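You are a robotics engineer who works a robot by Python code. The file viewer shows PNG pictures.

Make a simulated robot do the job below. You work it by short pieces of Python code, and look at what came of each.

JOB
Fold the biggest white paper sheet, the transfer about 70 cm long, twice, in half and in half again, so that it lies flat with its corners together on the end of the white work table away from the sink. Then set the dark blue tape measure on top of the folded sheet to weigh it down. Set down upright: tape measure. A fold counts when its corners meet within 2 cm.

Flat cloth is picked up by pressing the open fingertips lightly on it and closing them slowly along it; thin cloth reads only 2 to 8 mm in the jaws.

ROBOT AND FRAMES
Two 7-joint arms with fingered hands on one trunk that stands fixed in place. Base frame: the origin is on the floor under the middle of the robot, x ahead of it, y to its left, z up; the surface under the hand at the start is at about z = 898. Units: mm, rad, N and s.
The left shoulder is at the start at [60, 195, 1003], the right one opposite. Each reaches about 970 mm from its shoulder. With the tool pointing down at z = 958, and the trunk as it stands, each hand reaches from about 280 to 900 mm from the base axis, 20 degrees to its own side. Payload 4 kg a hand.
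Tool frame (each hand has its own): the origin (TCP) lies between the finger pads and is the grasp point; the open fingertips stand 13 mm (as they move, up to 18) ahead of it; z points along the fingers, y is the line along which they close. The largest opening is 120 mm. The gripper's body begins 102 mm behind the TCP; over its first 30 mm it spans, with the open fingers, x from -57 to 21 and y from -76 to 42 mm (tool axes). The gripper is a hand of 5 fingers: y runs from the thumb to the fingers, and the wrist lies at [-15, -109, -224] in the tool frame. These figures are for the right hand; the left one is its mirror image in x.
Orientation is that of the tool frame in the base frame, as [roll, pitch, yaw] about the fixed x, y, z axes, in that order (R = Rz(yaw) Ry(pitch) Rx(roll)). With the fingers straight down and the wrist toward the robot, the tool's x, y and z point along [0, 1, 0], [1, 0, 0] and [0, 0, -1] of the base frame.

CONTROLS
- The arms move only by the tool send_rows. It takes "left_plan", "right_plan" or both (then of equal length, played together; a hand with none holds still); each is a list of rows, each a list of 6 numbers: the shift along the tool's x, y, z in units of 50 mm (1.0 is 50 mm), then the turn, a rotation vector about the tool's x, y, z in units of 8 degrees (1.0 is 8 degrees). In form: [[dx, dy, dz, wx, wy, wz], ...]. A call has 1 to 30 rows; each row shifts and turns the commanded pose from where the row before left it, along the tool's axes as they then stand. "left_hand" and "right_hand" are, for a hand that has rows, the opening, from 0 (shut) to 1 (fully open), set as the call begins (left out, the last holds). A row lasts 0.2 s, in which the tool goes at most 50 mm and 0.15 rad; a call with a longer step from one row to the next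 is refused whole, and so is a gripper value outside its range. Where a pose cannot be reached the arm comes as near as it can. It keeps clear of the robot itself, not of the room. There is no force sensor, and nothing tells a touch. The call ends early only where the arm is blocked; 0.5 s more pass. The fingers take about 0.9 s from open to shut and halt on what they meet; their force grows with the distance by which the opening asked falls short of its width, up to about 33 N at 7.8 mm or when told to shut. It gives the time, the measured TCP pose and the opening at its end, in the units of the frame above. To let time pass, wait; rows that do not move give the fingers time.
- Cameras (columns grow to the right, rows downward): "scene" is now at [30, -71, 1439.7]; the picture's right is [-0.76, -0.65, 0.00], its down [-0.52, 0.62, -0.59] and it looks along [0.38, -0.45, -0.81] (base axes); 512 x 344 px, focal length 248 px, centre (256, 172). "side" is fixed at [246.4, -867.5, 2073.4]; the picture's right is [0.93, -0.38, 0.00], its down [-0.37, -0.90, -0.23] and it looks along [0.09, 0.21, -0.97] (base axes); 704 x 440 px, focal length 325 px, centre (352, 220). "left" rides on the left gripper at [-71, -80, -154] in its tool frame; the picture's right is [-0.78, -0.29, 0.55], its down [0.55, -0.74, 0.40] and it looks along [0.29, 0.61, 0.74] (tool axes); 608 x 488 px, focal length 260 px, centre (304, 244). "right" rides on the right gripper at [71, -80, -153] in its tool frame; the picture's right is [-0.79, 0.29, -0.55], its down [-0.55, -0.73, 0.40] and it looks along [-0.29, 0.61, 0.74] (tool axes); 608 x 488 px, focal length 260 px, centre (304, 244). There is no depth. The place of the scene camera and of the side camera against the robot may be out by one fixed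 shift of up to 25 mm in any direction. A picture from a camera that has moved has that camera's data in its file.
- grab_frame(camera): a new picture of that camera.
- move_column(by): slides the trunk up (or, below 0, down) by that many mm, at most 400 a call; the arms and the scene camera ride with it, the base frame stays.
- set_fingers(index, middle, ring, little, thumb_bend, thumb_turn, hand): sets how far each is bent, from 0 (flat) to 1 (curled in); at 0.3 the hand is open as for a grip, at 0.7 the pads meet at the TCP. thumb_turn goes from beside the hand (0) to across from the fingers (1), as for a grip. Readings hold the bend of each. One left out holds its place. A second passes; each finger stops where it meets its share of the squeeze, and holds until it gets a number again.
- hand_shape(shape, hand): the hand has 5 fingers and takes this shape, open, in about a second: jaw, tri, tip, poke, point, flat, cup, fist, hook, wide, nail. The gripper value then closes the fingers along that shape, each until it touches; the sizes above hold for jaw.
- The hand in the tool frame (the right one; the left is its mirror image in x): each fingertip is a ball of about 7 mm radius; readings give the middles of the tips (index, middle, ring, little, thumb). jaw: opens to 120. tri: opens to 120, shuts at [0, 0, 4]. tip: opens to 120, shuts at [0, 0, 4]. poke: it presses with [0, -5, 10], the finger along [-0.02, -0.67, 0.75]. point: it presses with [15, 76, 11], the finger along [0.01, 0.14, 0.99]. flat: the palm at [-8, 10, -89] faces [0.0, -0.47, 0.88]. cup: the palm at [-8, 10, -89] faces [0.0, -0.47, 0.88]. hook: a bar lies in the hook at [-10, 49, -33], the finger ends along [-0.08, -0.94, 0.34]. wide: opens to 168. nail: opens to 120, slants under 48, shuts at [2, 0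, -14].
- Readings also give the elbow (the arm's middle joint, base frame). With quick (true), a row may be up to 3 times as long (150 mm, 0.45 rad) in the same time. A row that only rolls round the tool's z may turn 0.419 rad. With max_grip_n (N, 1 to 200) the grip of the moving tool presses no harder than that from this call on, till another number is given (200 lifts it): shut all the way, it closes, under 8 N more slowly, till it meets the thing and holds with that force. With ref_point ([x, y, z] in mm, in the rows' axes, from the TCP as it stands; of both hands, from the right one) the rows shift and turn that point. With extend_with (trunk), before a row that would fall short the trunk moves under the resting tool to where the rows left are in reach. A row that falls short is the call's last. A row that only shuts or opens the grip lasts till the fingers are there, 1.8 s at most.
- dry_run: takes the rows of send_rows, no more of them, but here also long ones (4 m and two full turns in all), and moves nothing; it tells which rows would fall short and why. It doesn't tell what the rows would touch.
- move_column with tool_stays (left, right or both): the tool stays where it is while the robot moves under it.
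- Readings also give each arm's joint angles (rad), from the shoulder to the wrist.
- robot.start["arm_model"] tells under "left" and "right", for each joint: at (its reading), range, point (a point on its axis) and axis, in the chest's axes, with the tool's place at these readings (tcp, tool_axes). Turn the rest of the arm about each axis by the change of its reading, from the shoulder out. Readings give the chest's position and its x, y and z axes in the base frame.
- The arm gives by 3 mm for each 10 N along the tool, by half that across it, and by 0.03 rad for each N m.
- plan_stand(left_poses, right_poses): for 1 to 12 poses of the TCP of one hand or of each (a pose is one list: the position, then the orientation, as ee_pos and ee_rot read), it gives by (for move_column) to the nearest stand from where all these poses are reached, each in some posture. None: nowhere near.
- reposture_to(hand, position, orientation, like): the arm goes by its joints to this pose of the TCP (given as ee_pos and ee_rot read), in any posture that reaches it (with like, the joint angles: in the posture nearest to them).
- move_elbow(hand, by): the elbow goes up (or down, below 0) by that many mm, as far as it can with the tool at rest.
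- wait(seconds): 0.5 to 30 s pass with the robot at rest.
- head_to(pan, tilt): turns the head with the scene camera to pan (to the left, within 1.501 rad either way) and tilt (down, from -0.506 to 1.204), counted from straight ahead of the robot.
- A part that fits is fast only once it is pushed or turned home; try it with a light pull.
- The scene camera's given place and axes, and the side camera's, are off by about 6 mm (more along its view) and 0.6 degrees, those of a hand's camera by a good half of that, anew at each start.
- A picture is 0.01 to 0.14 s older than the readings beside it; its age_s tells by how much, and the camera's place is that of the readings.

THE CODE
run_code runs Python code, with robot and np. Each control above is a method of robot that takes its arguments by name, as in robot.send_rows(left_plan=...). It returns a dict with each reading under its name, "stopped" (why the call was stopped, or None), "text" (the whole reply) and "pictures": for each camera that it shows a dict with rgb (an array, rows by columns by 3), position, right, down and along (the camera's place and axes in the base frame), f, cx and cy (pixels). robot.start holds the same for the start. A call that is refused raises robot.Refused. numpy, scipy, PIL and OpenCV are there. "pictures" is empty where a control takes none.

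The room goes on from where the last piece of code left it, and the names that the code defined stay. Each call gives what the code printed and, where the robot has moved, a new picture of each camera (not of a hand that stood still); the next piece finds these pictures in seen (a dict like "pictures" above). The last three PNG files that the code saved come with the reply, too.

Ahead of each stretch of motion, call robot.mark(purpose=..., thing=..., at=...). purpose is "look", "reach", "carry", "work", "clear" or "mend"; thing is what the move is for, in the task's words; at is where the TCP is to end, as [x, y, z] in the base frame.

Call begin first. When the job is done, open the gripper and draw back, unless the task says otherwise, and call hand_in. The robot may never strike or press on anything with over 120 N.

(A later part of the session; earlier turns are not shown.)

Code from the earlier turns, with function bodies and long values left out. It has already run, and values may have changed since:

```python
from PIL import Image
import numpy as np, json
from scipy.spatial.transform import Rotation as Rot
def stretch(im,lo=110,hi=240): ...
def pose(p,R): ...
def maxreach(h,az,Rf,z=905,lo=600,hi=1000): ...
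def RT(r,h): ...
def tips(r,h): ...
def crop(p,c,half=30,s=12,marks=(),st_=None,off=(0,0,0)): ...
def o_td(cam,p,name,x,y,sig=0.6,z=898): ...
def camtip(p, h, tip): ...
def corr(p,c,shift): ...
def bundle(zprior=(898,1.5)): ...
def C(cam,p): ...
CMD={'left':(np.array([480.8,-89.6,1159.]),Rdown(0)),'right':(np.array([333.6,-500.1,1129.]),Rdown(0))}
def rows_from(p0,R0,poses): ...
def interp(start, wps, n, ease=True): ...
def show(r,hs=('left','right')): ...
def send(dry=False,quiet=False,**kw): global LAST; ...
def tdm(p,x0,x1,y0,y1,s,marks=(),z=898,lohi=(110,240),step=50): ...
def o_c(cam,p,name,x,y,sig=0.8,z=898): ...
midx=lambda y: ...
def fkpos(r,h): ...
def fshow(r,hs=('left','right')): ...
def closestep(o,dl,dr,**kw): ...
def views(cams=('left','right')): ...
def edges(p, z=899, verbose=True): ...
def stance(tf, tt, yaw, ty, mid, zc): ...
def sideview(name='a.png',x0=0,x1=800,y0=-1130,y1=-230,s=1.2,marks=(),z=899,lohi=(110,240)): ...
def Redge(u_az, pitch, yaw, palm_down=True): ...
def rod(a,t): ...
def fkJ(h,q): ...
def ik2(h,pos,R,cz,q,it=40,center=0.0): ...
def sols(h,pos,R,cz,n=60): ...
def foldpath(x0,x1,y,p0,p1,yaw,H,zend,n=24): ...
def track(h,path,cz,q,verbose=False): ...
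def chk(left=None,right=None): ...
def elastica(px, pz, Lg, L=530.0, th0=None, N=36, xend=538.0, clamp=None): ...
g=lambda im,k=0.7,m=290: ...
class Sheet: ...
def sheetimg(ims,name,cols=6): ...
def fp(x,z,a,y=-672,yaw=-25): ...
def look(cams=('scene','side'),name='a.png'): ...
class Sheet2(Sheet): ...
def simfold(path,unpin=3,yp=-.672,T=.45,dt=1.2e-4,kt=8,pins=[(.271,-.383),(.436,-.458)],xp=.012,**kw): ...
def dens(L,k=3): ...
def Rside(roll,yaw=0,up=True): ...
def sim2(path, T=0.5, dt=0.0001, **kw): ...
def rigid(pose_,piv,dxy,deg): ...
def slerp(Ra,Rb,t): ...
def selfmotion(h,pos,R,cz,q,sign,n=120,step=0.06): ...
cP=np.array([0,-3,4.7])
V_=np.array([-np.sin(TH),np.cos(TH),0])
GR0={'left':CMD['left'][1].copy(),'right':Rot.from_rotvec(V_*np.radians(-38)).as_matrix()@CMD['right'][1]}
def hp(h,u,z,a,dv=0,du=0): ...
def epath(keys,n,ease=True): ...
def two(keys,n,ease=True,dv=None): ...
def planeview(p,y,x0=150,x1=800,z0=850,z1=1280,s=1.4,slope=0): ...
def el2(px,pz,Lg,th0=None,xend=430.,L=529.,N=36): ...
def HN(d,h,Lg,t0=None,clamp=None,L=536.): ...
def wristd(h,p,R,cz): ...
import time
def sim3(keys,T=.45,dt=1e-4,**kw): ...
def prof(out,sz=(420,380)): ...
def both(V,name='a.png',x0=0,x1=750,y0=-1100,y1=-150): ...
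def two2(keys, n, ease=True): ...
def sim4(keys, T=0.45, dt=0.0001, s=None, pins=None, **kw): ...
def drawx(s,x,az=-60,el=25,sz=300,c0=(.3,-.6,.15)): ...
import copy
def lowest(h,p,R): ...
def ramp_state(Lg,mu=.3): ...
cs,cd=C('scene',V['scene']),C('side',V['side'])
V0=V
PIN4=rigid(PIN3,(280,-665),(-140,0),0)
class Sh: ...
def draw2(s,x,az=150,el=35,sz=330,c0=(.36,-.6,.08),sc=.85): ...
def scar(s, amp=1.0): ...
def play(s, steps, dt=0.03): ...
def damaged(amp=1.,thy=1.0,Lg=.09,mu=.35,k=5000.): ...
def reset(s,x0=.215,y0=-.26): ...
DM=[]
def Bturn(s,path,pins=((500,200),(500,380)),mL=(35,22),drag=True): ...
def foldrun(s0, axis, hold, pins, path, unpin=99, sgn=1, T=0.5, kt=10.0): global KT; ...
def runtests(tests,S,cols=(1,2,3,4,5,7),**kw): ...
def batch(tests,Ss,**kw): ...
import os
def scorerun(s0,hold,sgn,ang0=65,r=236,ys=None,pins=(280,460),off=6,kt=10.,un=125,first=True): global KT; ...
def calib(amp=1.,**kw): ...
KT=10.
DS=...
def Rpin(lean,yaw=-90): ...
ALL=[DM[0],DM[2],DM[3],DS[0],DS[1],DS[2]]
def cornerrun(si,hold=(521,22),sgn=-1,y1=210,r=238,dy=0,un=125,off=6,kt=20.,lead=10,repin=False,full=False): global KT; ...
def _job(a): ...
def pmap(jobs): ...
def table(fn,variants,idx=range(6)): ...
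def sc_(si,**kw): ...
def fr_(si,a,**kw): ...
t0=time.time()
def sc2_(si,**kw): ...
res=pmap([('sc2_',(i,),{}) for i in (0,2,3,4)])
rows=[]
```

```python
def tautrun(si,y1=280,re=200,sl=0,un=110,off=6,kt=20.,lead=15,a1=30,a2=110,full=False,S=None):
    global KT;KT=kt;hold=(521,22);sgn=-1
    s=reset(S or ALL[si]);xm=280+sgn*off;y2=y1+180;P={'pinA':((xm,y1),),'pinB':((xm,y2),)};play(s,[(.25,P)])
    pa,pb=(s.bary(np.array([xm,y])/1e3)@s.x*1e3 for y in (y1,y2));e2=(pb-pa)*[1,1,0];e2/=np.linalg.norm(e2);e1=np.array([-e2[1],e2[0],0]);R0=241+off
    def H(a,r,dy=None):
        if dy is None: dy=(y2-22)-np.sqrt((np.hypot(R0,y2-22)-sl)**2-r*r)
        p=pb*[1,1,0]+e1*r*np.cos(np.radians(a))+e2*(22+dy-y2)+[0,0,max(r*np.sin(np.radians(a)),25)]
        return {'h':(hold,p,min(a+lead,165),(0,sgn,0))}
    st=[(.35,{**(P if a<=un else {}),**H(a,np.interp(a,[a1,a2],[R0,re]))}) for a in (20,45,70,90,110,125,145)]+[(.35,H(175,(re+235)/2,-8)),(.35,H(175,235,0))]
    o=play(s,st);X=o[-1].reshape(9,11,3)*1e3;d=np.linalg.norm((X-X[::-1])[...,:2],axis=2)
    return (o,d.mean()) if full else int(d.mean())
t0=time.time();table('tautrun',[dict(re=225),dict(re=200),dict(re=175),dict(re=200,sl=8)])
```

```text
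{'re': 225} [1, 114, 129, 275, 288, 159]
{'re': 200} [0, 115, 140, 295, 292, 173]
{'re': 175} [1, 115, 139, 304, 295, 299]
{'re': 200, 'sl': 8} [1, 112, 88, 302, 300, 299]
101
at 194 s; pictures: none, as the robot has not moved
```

```python
def genrun(si,iron=True,A0=(165,55,214),path=None,y1=280,un=110,off=6,kt=20.,lead=15,full=False,ys=None,S=None,T=.35):
    # A0: start of the corner in the sheet's frame (x from the fold line, inward offset, height); path: later points
    global KT;KT=kt;hold=(521,22);s=reset(S or ALL[si]);xm=280-off;y2=y1+180;P={'pinA':((xm,y1),),'pinB':((xm,y2),)};Q={'pinC':((60,310),),'pinD':((60,492),)}
    play(s,[(.2,Q)])
    def frame():
        pa,pb=(s.bary(np.array([.06,y]))@s.x*1e3 for y in (.31,.492));e2=(pb-pa)*[1,1,0];e2/=np.linalg.norm(e2);e1=np.array([-e2[1],e2[0],0]);return pa*[1,1,0]+e1*220-e2*288,e1,e2
    def H(q,F): return {'h':(hold,F[0]+F[1]*q[0]+F[2]*q[1]+[0,0,q[2]],min(np.degrees(np.arctan2(q[2],q[0]))+lead,165),(0,-1,0))}
    F=frame();h0=H(A0,F);st=[(.5,{**Q,**h0}),(.2,{**Q,**h0})]
    if iron: st+=[(.15,{'pin%d'%q:((xm,y),),**h0}) for q,y in enumerate(ys if ys is not None else np.arange(70,680,35))]
    st+=[(.3,h0),(.3,{**P,**h0})];o0=play(s,st);F=frame();g0=h0['h'][2];st=[]
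    for n_,q in enumerate(path):
        h=H(q,F)
        if n_==0: h={'h':h['h']+(g0,)}
        st.append((T,{**(P if np.degrees(np.arctan2(q[2],q[0]))<=un else {}),**h}))
    o=play(s,st);X=o[-1].reshape(9,11,3)*1e3;d=np.linalg.norm((X-X[::-1])[...,:2],axis=2)
    return ([o0[1],o0[-1]]+o,d.mean()) if full else int(d.mean())
PA=[(90,33,236),(10,12,222),(-42,-3,193),(-98,-17,135),(-145,-30,25),(-145,-30,25)]
PB=[(90,25,228),(0,10,236),(-80,0,222),(-160,0,170),(-238,0,25),(-238,0,25)]
t0=time.time();table('genrun',[dict(path=PA),dict(path=PA,iron=False),dict(path=PB)])
```

```text
{'path': [(90, 33, 236), (10, 12, 222), (-42, -3, 193), (-98, -17, 135), (-145, -30, 25), (-145, -30, 25)]} [2, 88, 70, 1, 127, 0]
{'path': [(90, 33, 236), (10, 12, 222), (-42, -3, 193), (-98, -17, 135), (-145, -30, 25), (-145, -30, 25)], 'iron': False} [167, 183, 308, 304, 287, 296]
{'path': [(90, 25, 228), (0, 10, 236), (-80, 0, 222), (-160, 0, 170), (-238, 0, 25), (-238, 0, 25)]} [1, 40, 80, 1, 49, 1]
91
at 194 s; pictures: none, as the robot has not moved
```

```python
res=pmap([('genrun',(i,),dict(path=PB,full=True)) for i in (1,2,4,5)]);rows=[]
for (o,m),i in zip(res,(1,2,4,5)):
    S=ALL[i];rows.append(np.hstack([draw2(S,o[c],az=160,el=35,sz=290,c0=(.45,-.6,.08),sc=.85) for c in (1,2,3,4,5,7)]));print(m)
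Image.fromarray(np.vstack(rows)).save('a.png')
```

```text
40.45581294415579
80.63302761451524
49.36739776904392
1.3513364497175455
at 194 s; pictures: a.png
```

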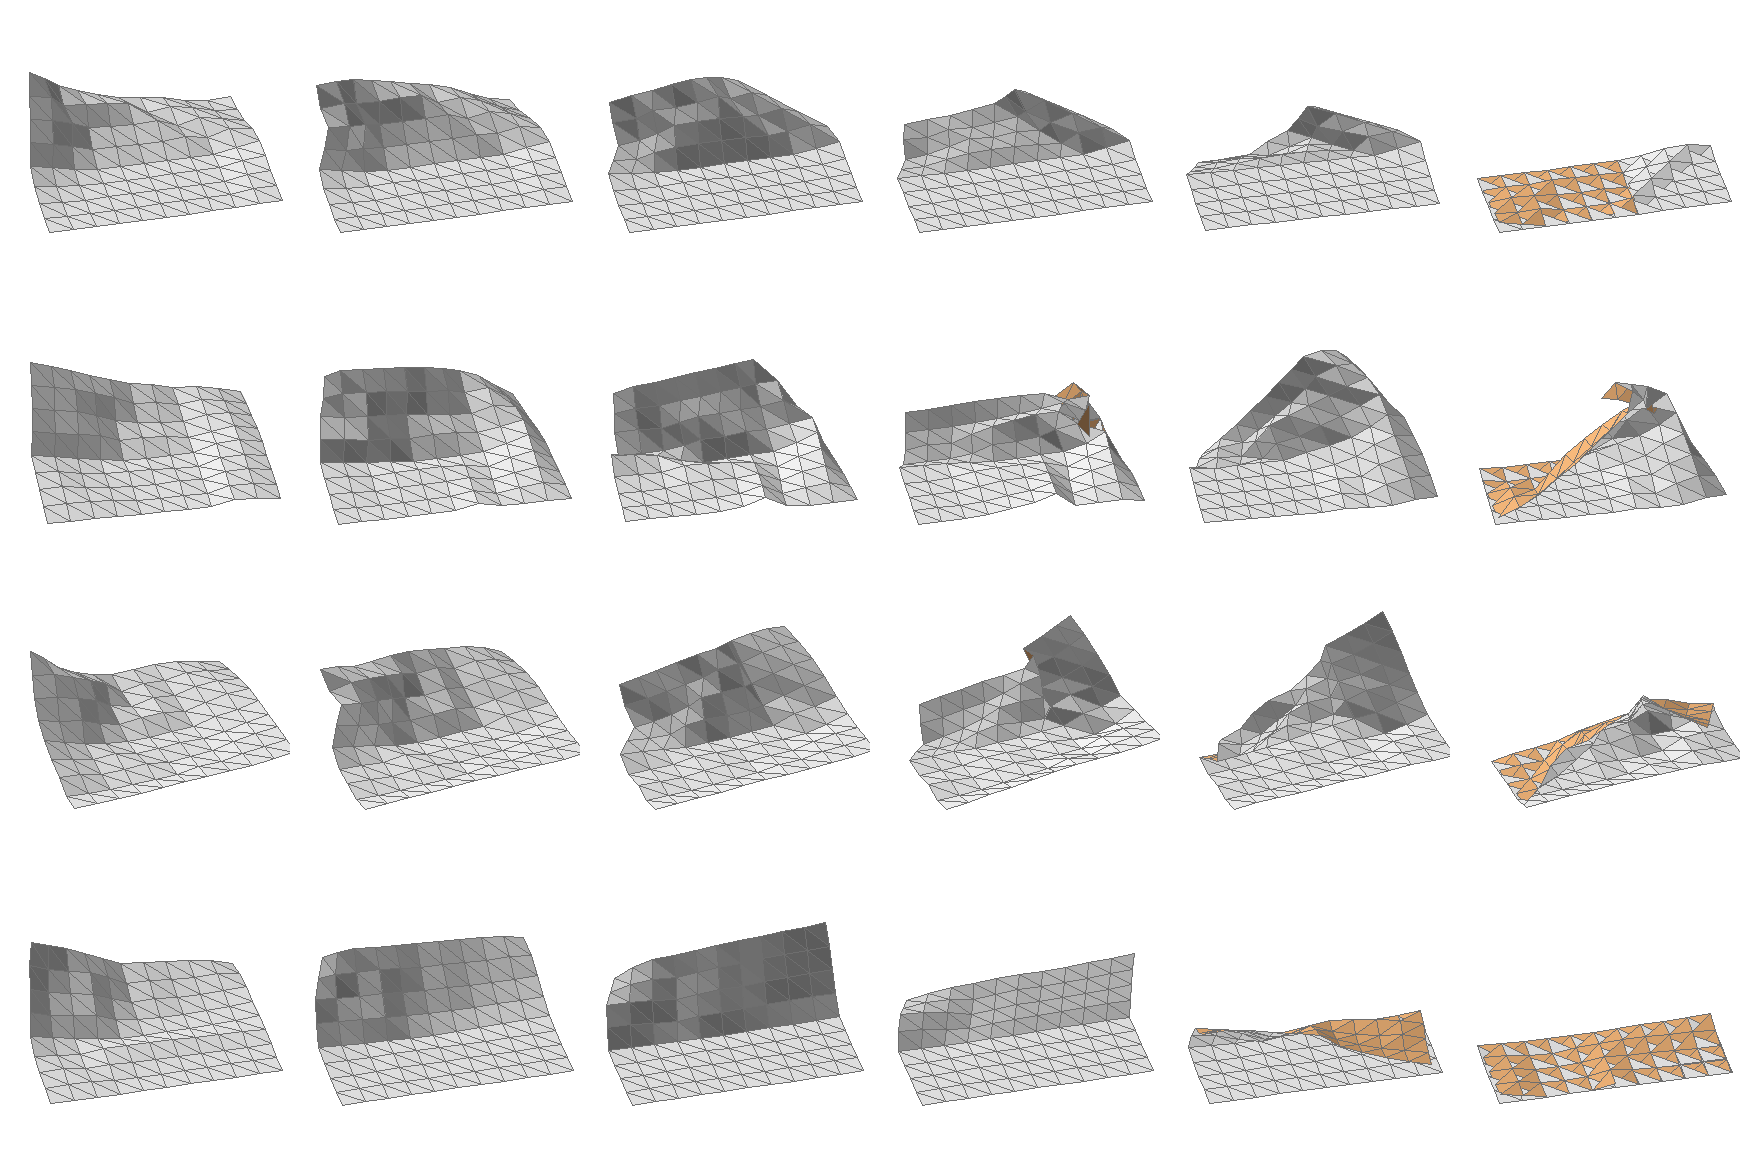

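```python
def prog(si,steps,off=6,kt=20.,lead=15,full=False,S=None):
    # steps: ('A',(x,dy,h)[,T]) move corner; ('iron',y0,y1,span); ('pin',y1,y2) ; ('free',)
    global KT;KT=kt;hold=(521,22);s=reset(S or ALL[si]);xm=280-off;P={'pinC':((60,310),),'pinD':((60,492),)};play(s,[(.2,P)]);outs=[];g=0;cur=None;n=0
    def frame():
        pa,pb=(s.bary(np.array([.14,y]))@s.x*1e3 for y in (.28,.49));e2=(pb-pa)*[1,1,0];e2/=np.linalg.norm(e2);e1=np.array([-e2[1],e2[0],0]);return pa*[1,1,0]+e1*140-e2*258,e1,e2
    F=frame()
    for st in steps:
        if st[0]=='A':
            q=st[1];g1=min(np.degrees(np.arctan2(q[2],q[0]))+lead,165);cur=(hold,F[0]+F[1]*q[0]+F[2]*q[1]+[0,0,q[2]],g1,(0,-1,0));o=play(s,[(st[2] if len(st)>2 else .35,{**P,'h':cur+(g,)})]);g=g1
        elif st[0]=='iron':
            L=[]
            for y in np.arange(st[1],st[2],35*np.sign(st[2]-st[1])):
                n+=1;H={'pin%d'%n:((xm,y),),'h':cur+(g,)}
                if st[3] and 10<y-st[3]<690: H['pinb%d'%n]=((xm,y-st[3]),)
                L.append((.15,H))
            o=play(s,L);P={}
        elif st[0]=='pin':
            P={'pinA':((xm,st[1]),),'pinB':((xm,st[2]),)};o=play(s,[(.2,{'h':cur+(g,)}),(.3,{**P,'h':cur+(g,)})]);F=frame()
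        else: P={};continue
        outs.append(o[-1])
    X=s.x.reshape(9,11,3)*1e3;d=np.linalg.norm((X-X[::-1])[...,:2],axis=2)
    return (outs,d.mean()) if full else int(d.mean())
tail=[('A',PB[0]),('A',PB[1]),('A',PB[2]),('free',),('A',PB[3]),('A',PB[4]),('A',PB[5])]
PR={'two-pt':[('A',(165,55,214),.6),('iron',190,680,134),('pin',280,460)]+tail,
    'two-pt low':[('A',(185,15,150),.6),('iron',190,680,134),('pin',280,460),('A',(140,35,205))]+tail,
    'two-pt x2':[('A',(165,55,214),.6),('iron',190,680,134),('pin',280,460),('A',PB[0]),('A',(45,18,234)),('iron',460,690,134),('pin',315,495)]+tail[1:]}
def pr_(si,nm,**kw): return prog(si,PR[nm],**kw)
t0=time.time();table('pr_',[dict(nm=n) for n in PR])
```

```text
{'nm': 'two-pt'} [1, 40, 4, 2, 1, 1]
{'nm': 'two-pt low'} [0, 39, 106, 2, 2, 1]
{'nm': 'two-pt x2'} [1, 40, 3, 2, 2, 1]
100
at 194 s; pictures: none, as the robot has not moved
```

```python
def prog(si,steps,kt=20.,lead=15,full=False,S=None):
    global KT;KT=kt;hold=(521,22);s=reset(S or ALL[si]);P={'pinC':((60,310),),'pinD':((60,492),)};play(s,[(.2,P)]);outs=[];g=0;cur=None;n=0
    def frame():
        pa,pb=(s.bary(np.array([.14,y]))@s.x*1e3 for y in (.28,.49));e2=(pb-pa)*[1,1,0];e2/=np.linalg.norm(e2);e1=np.array([-e2[1],e2[0],0]);return pa*[1,1,0]+e1*140-e2*258,e1,e2
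    F=frame()
    for st in steps:
        if st[0]=='A':
            q=st[1];g1=min(np.degrees(np.arctan2(q[2],q[0]))+lead,165);cur=(hold,F[0]+F[1]*q[0]+F[2]*q[1]+[0,0,q[2]],g1,(0,-1,0));o=play(s,[(st[2] if len(st)>2 else .35,{**P,'h':cur+(g,)})]);g=g1
        elif st[0]=='iron':
            L=[];xm=280-st[4]
            for y in np.arange(st[1],st[2],35*np.sign(st[2]-st[1])):
                n+=1;H={'pin%d'%n:((xm,y),),'h':cur+(g,)}
                if st[3] and 10<y-st[3]<690: H['pinb%d'%n]=((xm,y-st[3]),)
                L.append((.15,H))
            o=play(s,L);P={}
        elif st[0]=='pin':
            P={'pinA':((280-st[3],st[1]),),'pinB':((280-st[4],st[2]),)};o=play(s,[(.2,{'h':cur+(g,)}),(.3,{**P,'h':cur+(g,)})]);F=frame()
        else: P={};continue
        outs.append(o[-1])
    X=s.x.reshape(9,11,3)*1e3;d=np.linalg.norm((X-X[::-1])[...,:2],axis=2)
    return (outs,d.mean()) if full else int(d.mean())
I0=[('A',(148,50,196),.6),('iron',205,680,134,8)]
end=[('A',PB[3]),('A',PB[4]),('A',PB[5])]
PR={'off8 110':I0+[('pin',280,460,8,8),('A',PB[0]),('A',PB[1]),('A',PB[2]),('free',)]+end,
    'off30 110':I0+[('pin',280,460,18,35),('A',PB[0]),('A',PB[1]),('A',PB[2]),('free',)]+end,
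    'off30 95':I0+[('pin',280,460,18,35),('A',PB[0]),('A',(-20,8,236)),('free',),('A',PB[2])]+end}
t0=time.time();table('pr_',[dict(nm=n) for n in PR])
```

```text
{'nm': 'off8 110'} [0, 39, 151, 2, 4, 1]
{'nm': 'off30 110'} [1, 35, 125, 3, 4, 1]
{'nm': 'off30 95'} [1, 42, 112, 2, 4, 1]
84
at 194 s; pictures: none, as the robot has not moved
```

```python
def LP(x,y,h,a):
    R=Rot.from_rotvec(V_*np.radians(a)).as_matrix()@GR0['left'];return (np.array([x,y,899.+h])-R@cP,R)
print(LP(548+9.5*np.cos(np.radians(112)),-280.3,150-9.5*np.sin(np.radians(112)),112)[0],CMD['left'][0])
PIN5=rigid(PIN4,(140,-665),(24,0),-1.3)
pl=interp(CMD['left'],[LP(531,-328,196,112)],6);pr=interp(CMD['right'],[PIN5],6)
JR=([-11,67,5],[0,-67,1])
IR0=stance(*JR,-86,15,(374,-395),903.5);IR1=stance(*JR,-86,15,(374,-858),903.5)
up=lambda P,d:(P[0]+[0,0,d],P[1])
t=chk(left=pl,right=pr);print(t)
if 'short' not in t:
    robot.mark(purpose='work',thing='white paper sheet',at=[522,-334,1095])
    r=send(left=pl,right=pr,quiet=True)
    robot.mark(purpose='reach',thing='white paper sheet (fold line)',at=IR0[0].round().tolist())
    pr=interp(CMD['right'],[up(PIN5,45),(np.array([260,-560,1000.]),slerp(PIN5[1],IR0[1],.6))],8);r=send(right=pr)
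    r=robot.hand_shape(shape='jaw',hand='right');print(r['right_width'],r['right_fingertips']);LAST=r
    V=views(('scene','side','right'));both(V,x1=850)
```

```text
[ 540.8 -276.3 1038.9] [ 535.3 -286.7 1038.9]
every row is in reach
t 198.0 stopped None chest 1166.3
right [ 260.1 -560.4 1001.2] err [ 0.1 -0.4  1.2] rot [ 0.2 -0.1 -0.3] w 167.4 elbow [142.8, -247.2, 1505.2]
116.0 [[6.3, 67.9, 2.6], [-11.6, 69.3, 4.5], [-28.2, 72.1, -2.0], [-44.4, 72.6, -20.0], [0.1, -67.6, 1.7]]
Traceback (most recent call last):
  File "code129", line 17, in <module>
    V=views(('scene','side','right'));both(V,x1=850)
                                      ~~~~^^^^^^^^^^
  File "code83", line 8, in both
    a=tdm(C('side',V['side']),x0,x1,y0,y1,0.95,z=899,step=100,lohi=(90,240))
          ~^^^^^^^^^^^^^^^^^^
  File "code7", line 44, in C
    def C(cam,p): return corr(p,*CAL[cam])
                                 ~~~^^^^^
TypeError: list indices must be integers or slices, not str
at 199 s; pictures: scene, right, left, side
```

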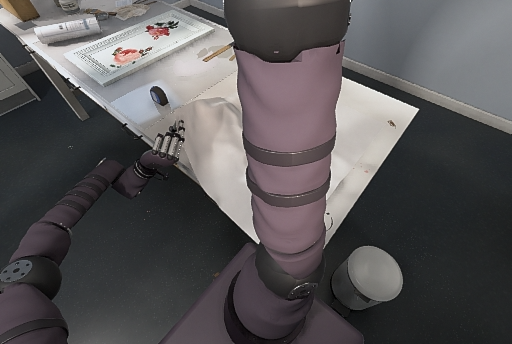

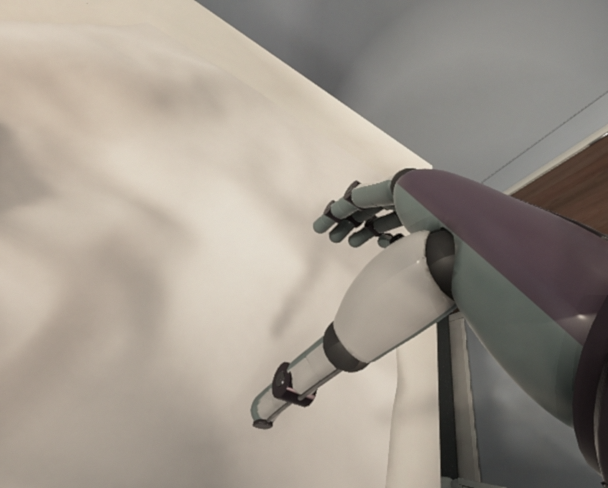

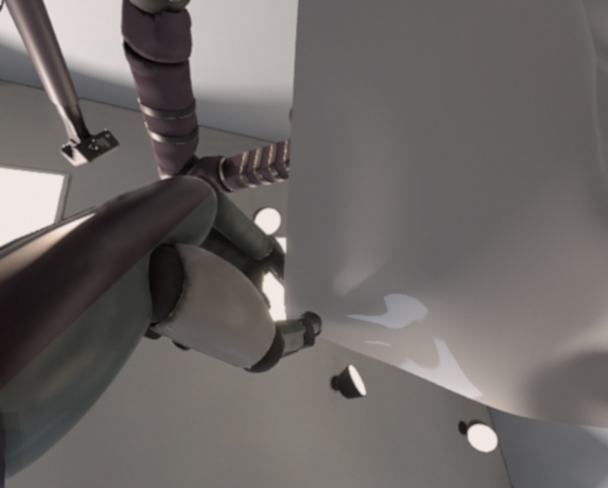

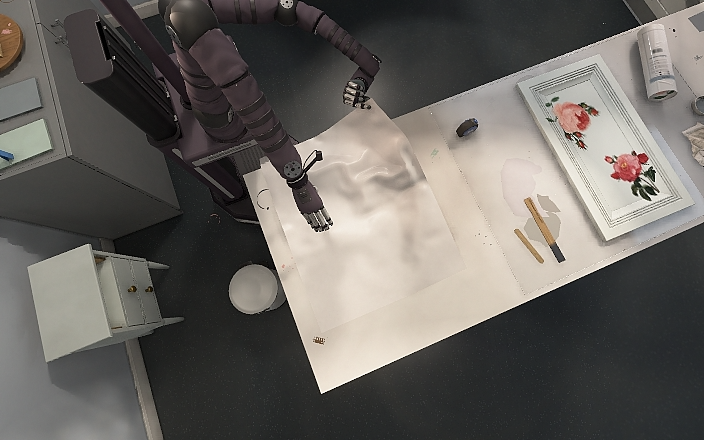

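```python
CAL={};_=bundle()
print(C('side',V0['side'])['position']-cd['position'],C('scene',V0['scene'])['position']-cs['position'],np.abs(C('side',V0['side'])['along']-cd['along']).max())
import pickle;CAL_BACKUP=copy.deepcopy(CAL)
V=views(('scene','side','right'));both(V,x1=850)
Image.fromarray(tdm(C('side',V['side']),30,750,-1000,-180,1.4,z=899,step=50,lohi=(140,230))).save('b.png')
```

```text
side [ 1.8  1.2 -3. ] [-0.19, 0.31, 0.15]
scene [0.  3.7 0.2] [-0.14, -0.25, 0.25]
left [ 0.  -4.2  7.4] [0.06, 0.24, 0.06]
right [-3.7  3.1  0.4] [0.14, -0.59, -0.1]
shift [ -6.6   2.4 -13.6] z 898.5176070160111 0.9939587295031114 chi2 42.24224471947477 66
A [ 128.4 -362.4] [1.8 2.1]
B [ 686.1 -348.6] [1.4 1.1]
C [  702.7 -1045.7] [2.6 1.9]
D [  145.9 -1059.7] [2.4 2.6]
T1 [  33.9 -306.1] [2.8 3. ]
T2 [   32.6 -1122.7] [2.7 2.9]
d1 [ 774.8 -865.9] [2.9 1.4]
d2 [ 756.8 -887.2] [2.9 1.4]
d3 [ 756.9 -848.8] [2.9 1.3]
g1 [ 753.7 -525.9] [1.7 1.2]
g2 [ 719.1 -532.8] [1.6 1.1]
rd [  57.9 -686. ] [2.6 2.7]
st [  83.2 -969.1] [2.4 2.5]
[-0.1  0.1  0.2] [-0.1  0.1  0.3] 0.0001974636435432553
at 199 s; pictures: a.png, b.png
```

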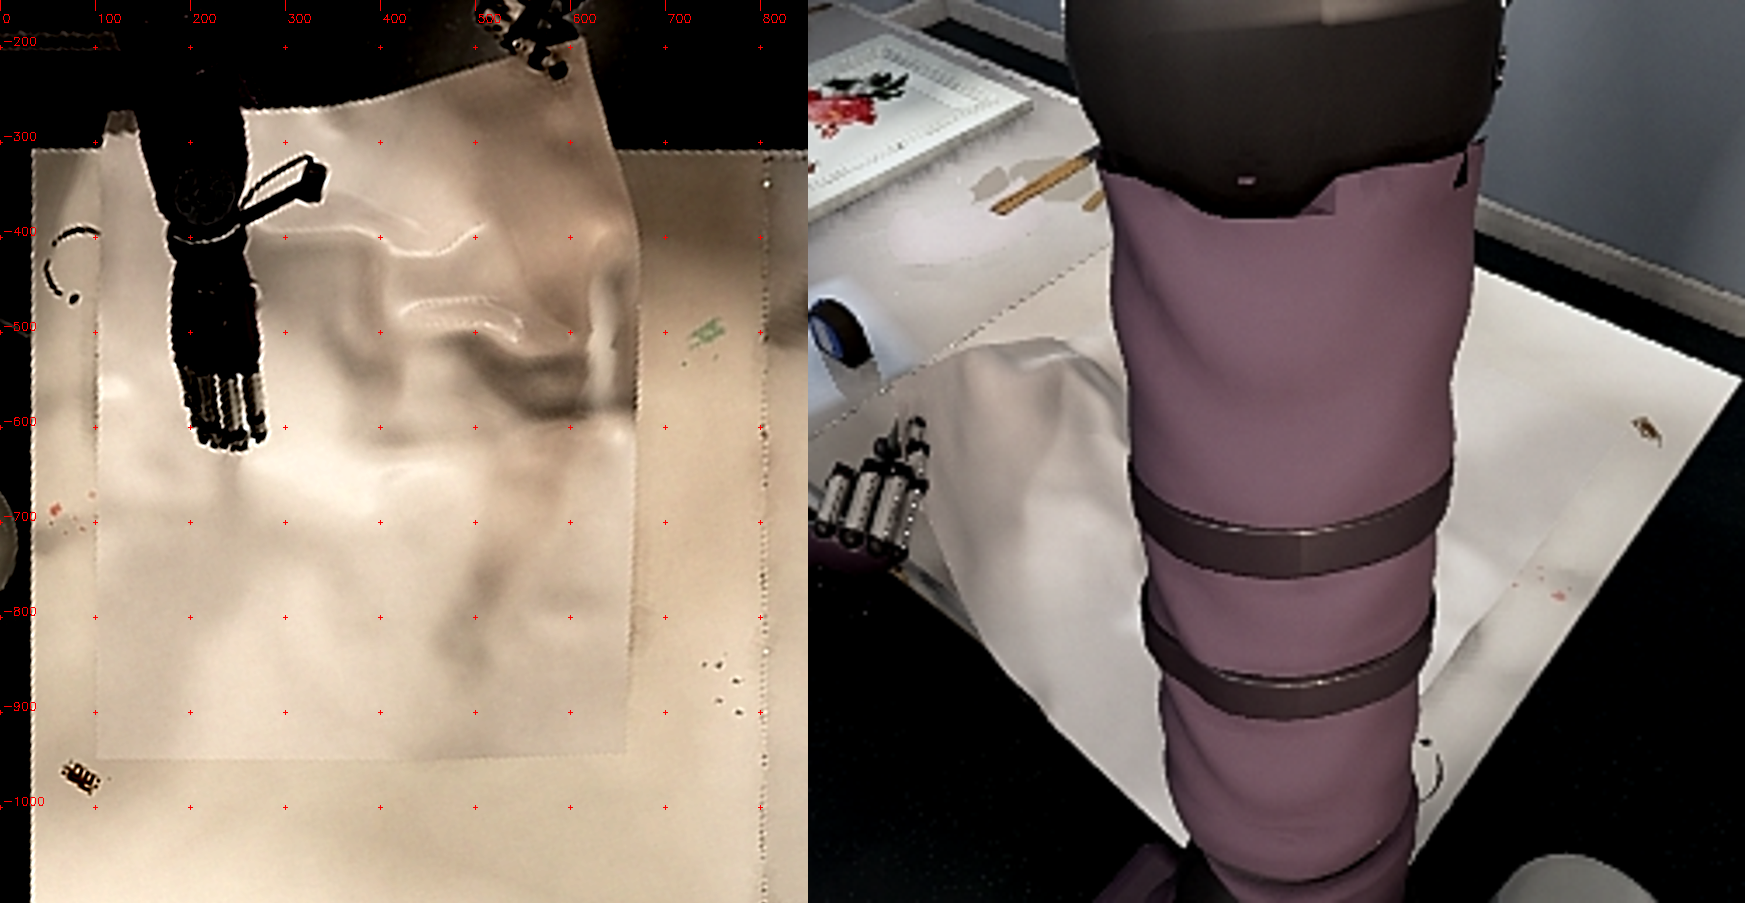

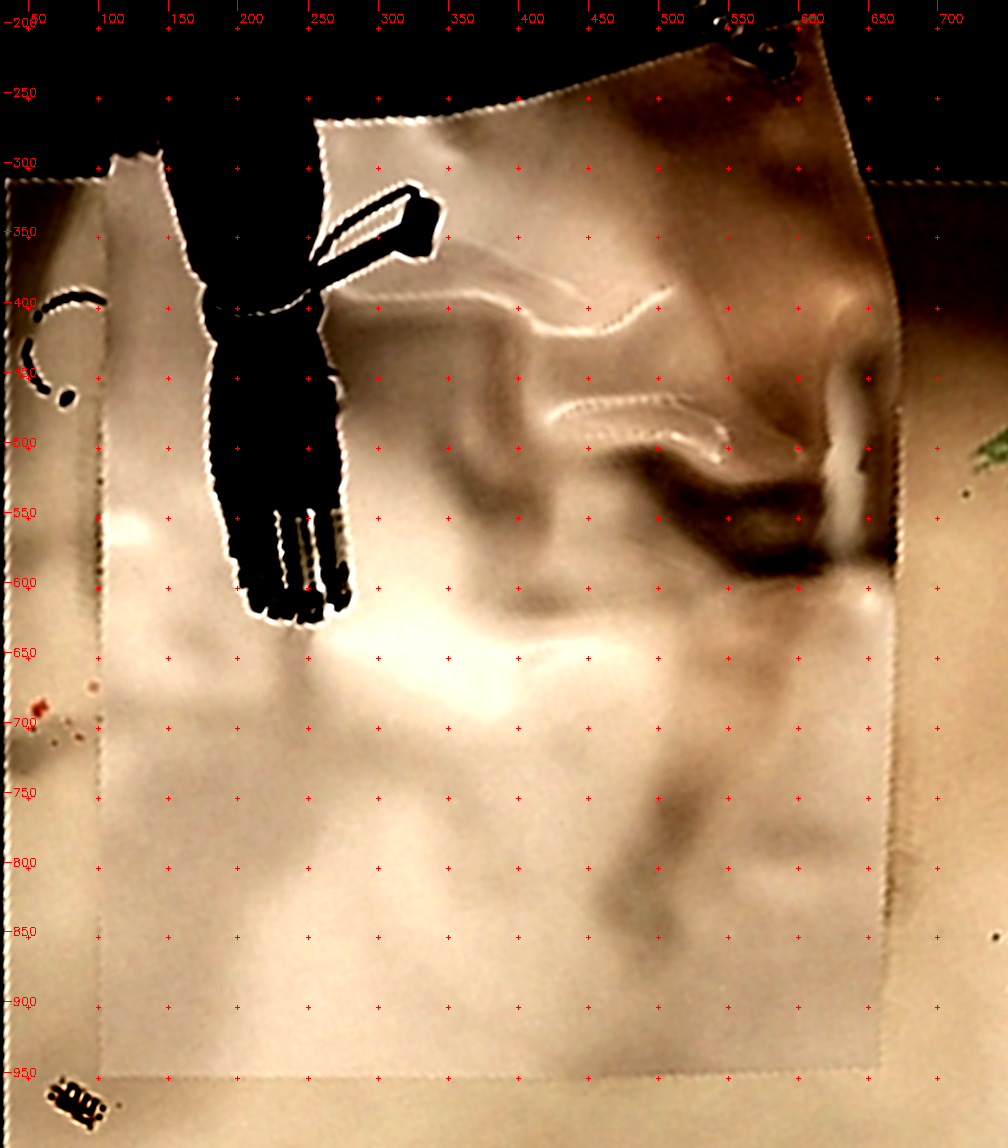

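```python
IR0=stance(*JR,-86,15,(371,-397),903.6);IR1=stance(*JR,-86,15,(371,-860),903.6)
app=interp(CMD['right'],[(IR0[0]+[-25,-15,95],IR0[1]),up(IR0,30)],8)+[up(IR0,14),up(IR0,4),IR0]
sw=interp(IR0,[IR1],16)
t=chk(right=app+sw);print(t)
if 'short' not in t:
    r=send(right=app);print(tips(r,'right'),np.round(np.array(r['left_ee_pos'])-CMD['left'][0],1))
    V=views(('scene','side','right'));both(V,x1=850)
```

```text
every row is in reach
t 201.6 stopped None chest 1167.2
right [ 375.4 -394.5  911.2] err [-0.1  2.   3.3] rot [-0.  -0.3 -0.1] w 112.5 elbow [297.1, -42.0, 1384.8]
[[ 387.  -461.2  911.5]
 [ 370.5 -464.1  907.8]
 [ 353.4 -464.1  907.8]
 [ 335.  -464.3  920.1]
 [ 371.3 -327.2  906.9]] [-1.1 -2.4 -2.6]
at 202 s; pictures: scene, right, side, a.png
```

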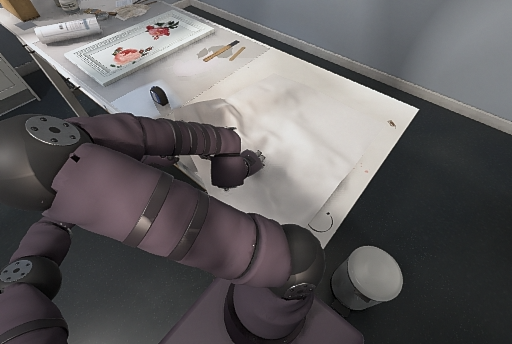

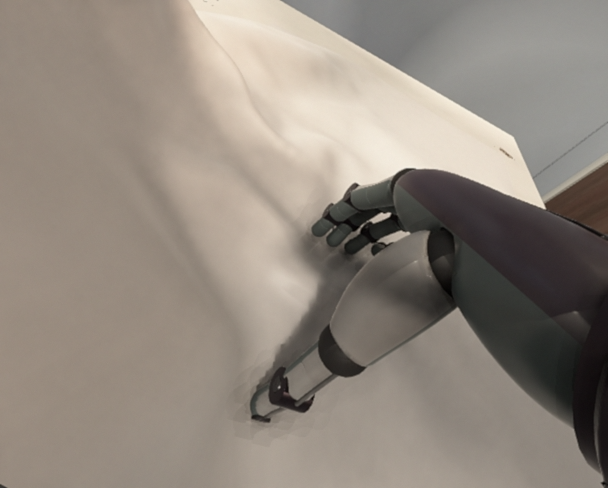

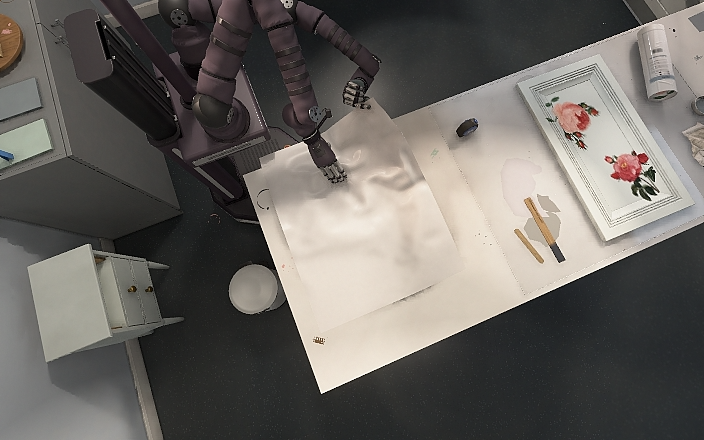

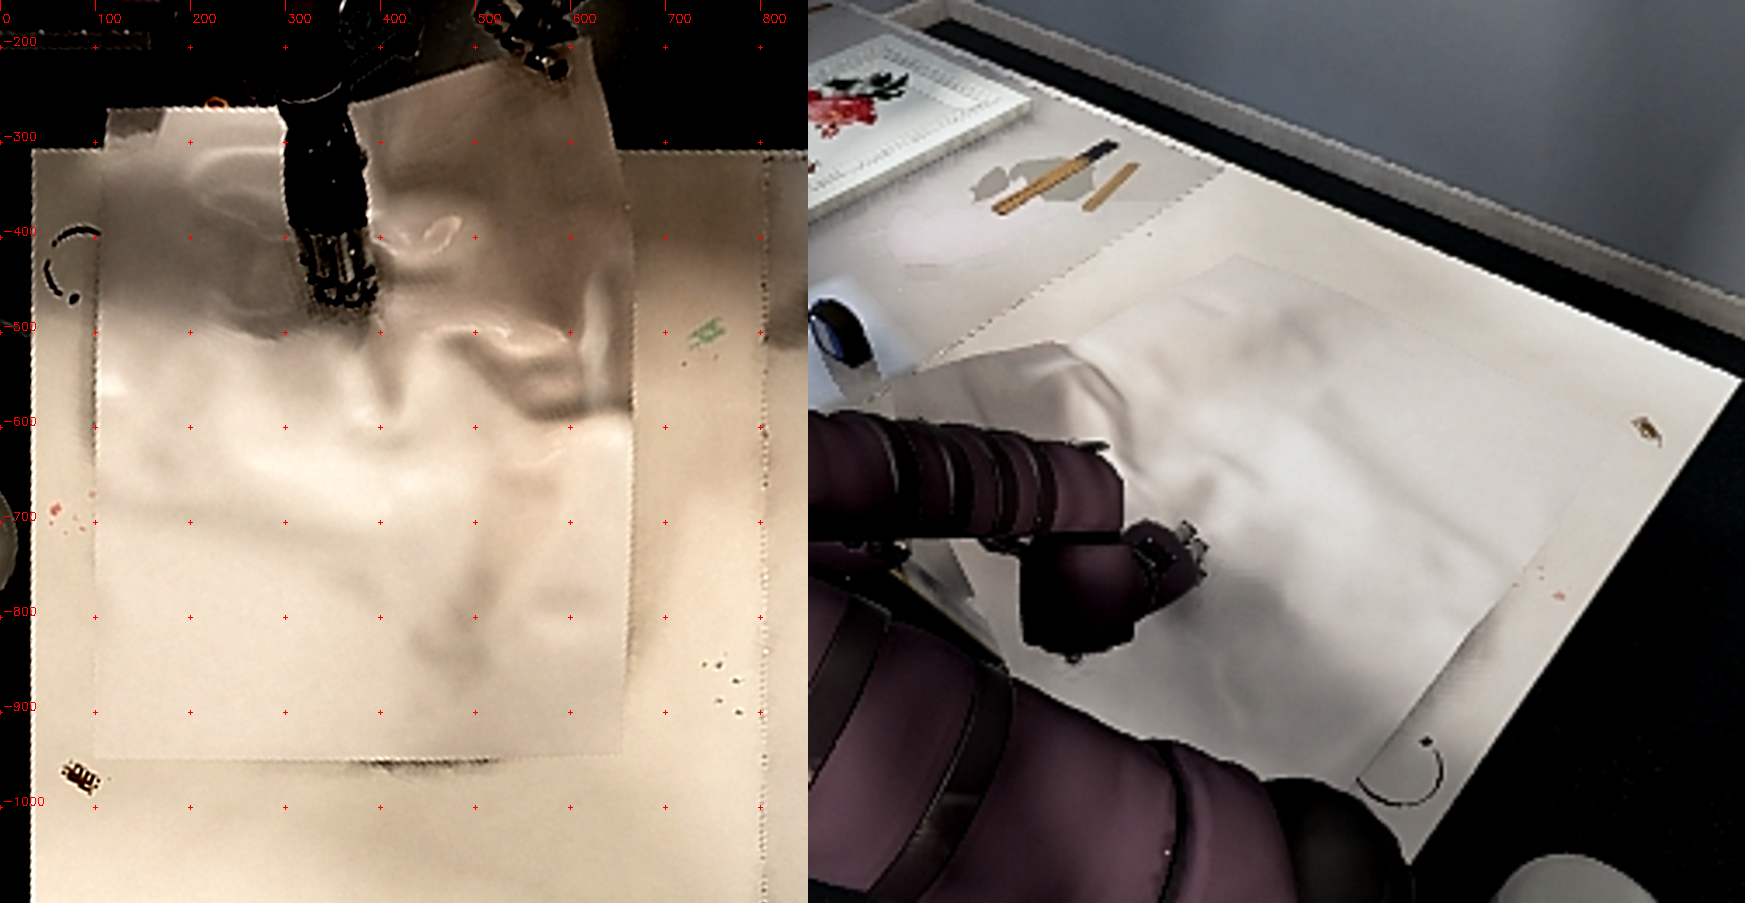

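```python
robot.mark(purpose='work',thing='white paper sheet (smooth the fold line)',at=IR1[0].round().tolist())
LA=LP(529,-329,193,112)
pl=interp(CMD['left'],[LA],3)+[LA]*13
r=send(right=sw,left=pl);print(tips(r,'right'),r['left_fingertips'][0],r['left_fingertips'][4])
V=views(('scene','side','right','left'));both(V,x1=850)
```

```text
t 206.2 stopped None chest 1166.0
left [ 525.7 -326.8 1091.6] err [ 0.4 -1.8  0.9] rot [ 0.1  0.  -0.3] w 0.1 elbow [401.1, 129.0, 1105.2]
right [ 372.7 -858.2  909.7] err [-2.8  1.3  1.8] rot [-0.3 -0.4 -0.3] w 111.7 elbow [326.0, -413.9, 1249.6]
[[ 384.7 -924.7  911. ]
 [ 368.3 -923.2  907.3]
 [ 350.8 -927.9  906.7]
 [ 332.5 -928.   919. ]
 [ 367.4 -789.6  905.7]] [-1.3, 3.4, 6.7] [-2.2, -8.6, 4.4]
at 207 s; pictures: scene, right, side, a.png
```

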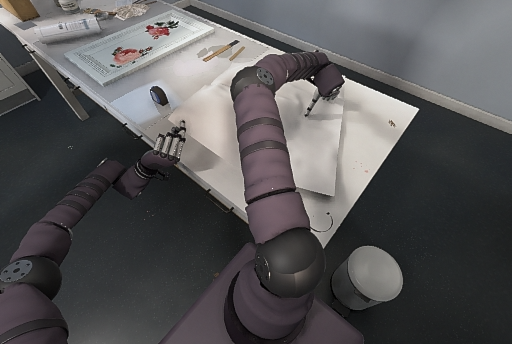

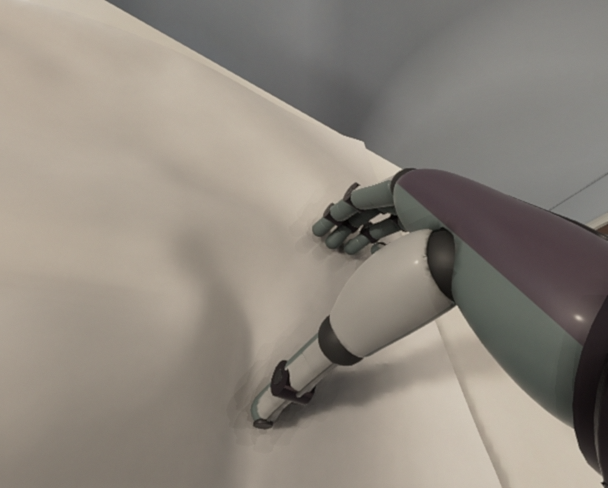

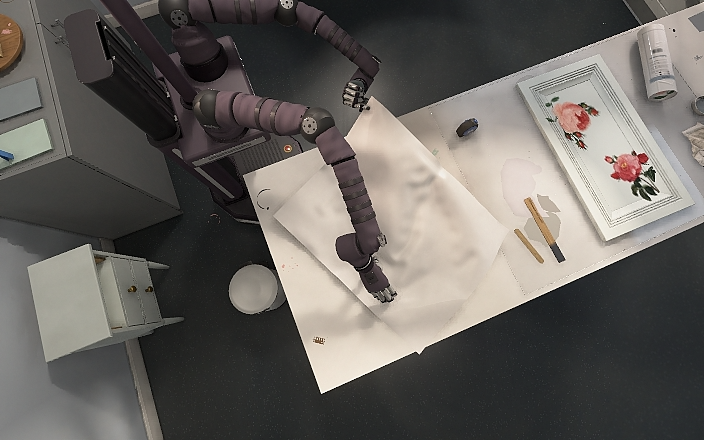

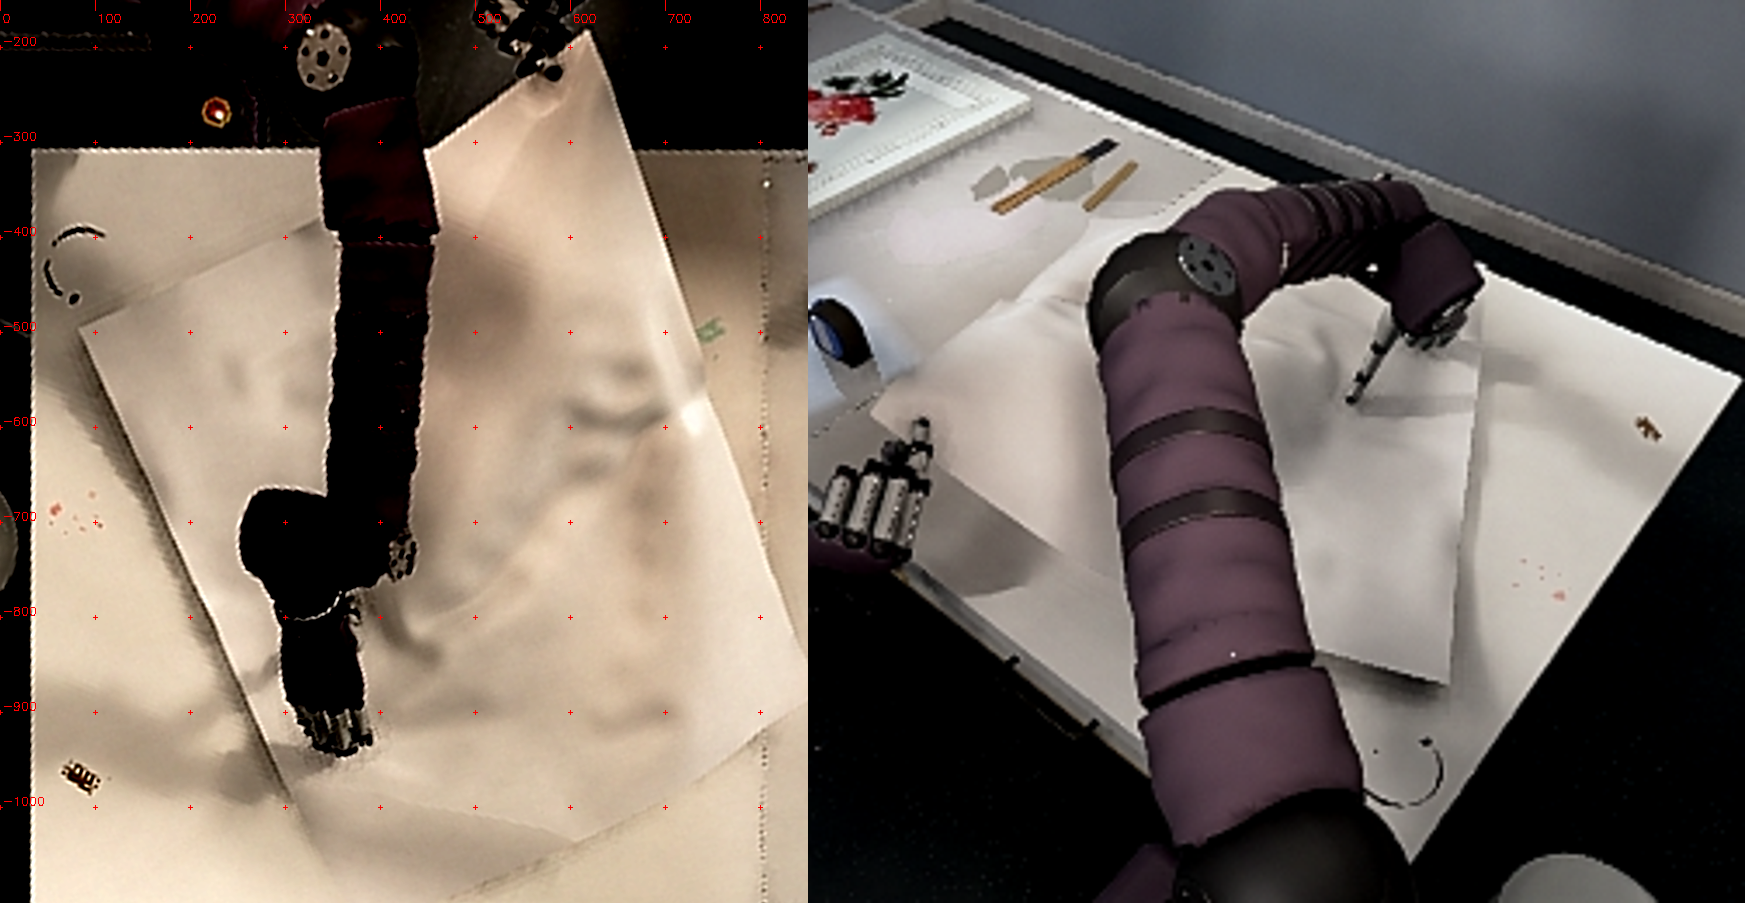

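```python
a=tdm(C('side',V['side']),760,1060,-1000,-700,2.4,z=899,step=50,lohi=(120,235));b=tdm(C('side',P0s:=robot.start['pictures']['side']),760,1060,-1000,-700,2.4,z=899,step=50,lohi=(120,235))
Image.fromarray(np.hstack([a,b])).save('a.png')
Image.fromarray(tdm(C('side',V['side']),30,930,-1180,-150,1.15,z=899,step=50,lohi=(140,235))).save('b.png')
Image.fromarray(stretch(V['left']['rgb'],30,220)).crop((200,180,440,420)).resize((840,840),Image.BICUBIC).save('c.png')
```

```text
at 207 s; pictures: a.png, b.png, c.png
```

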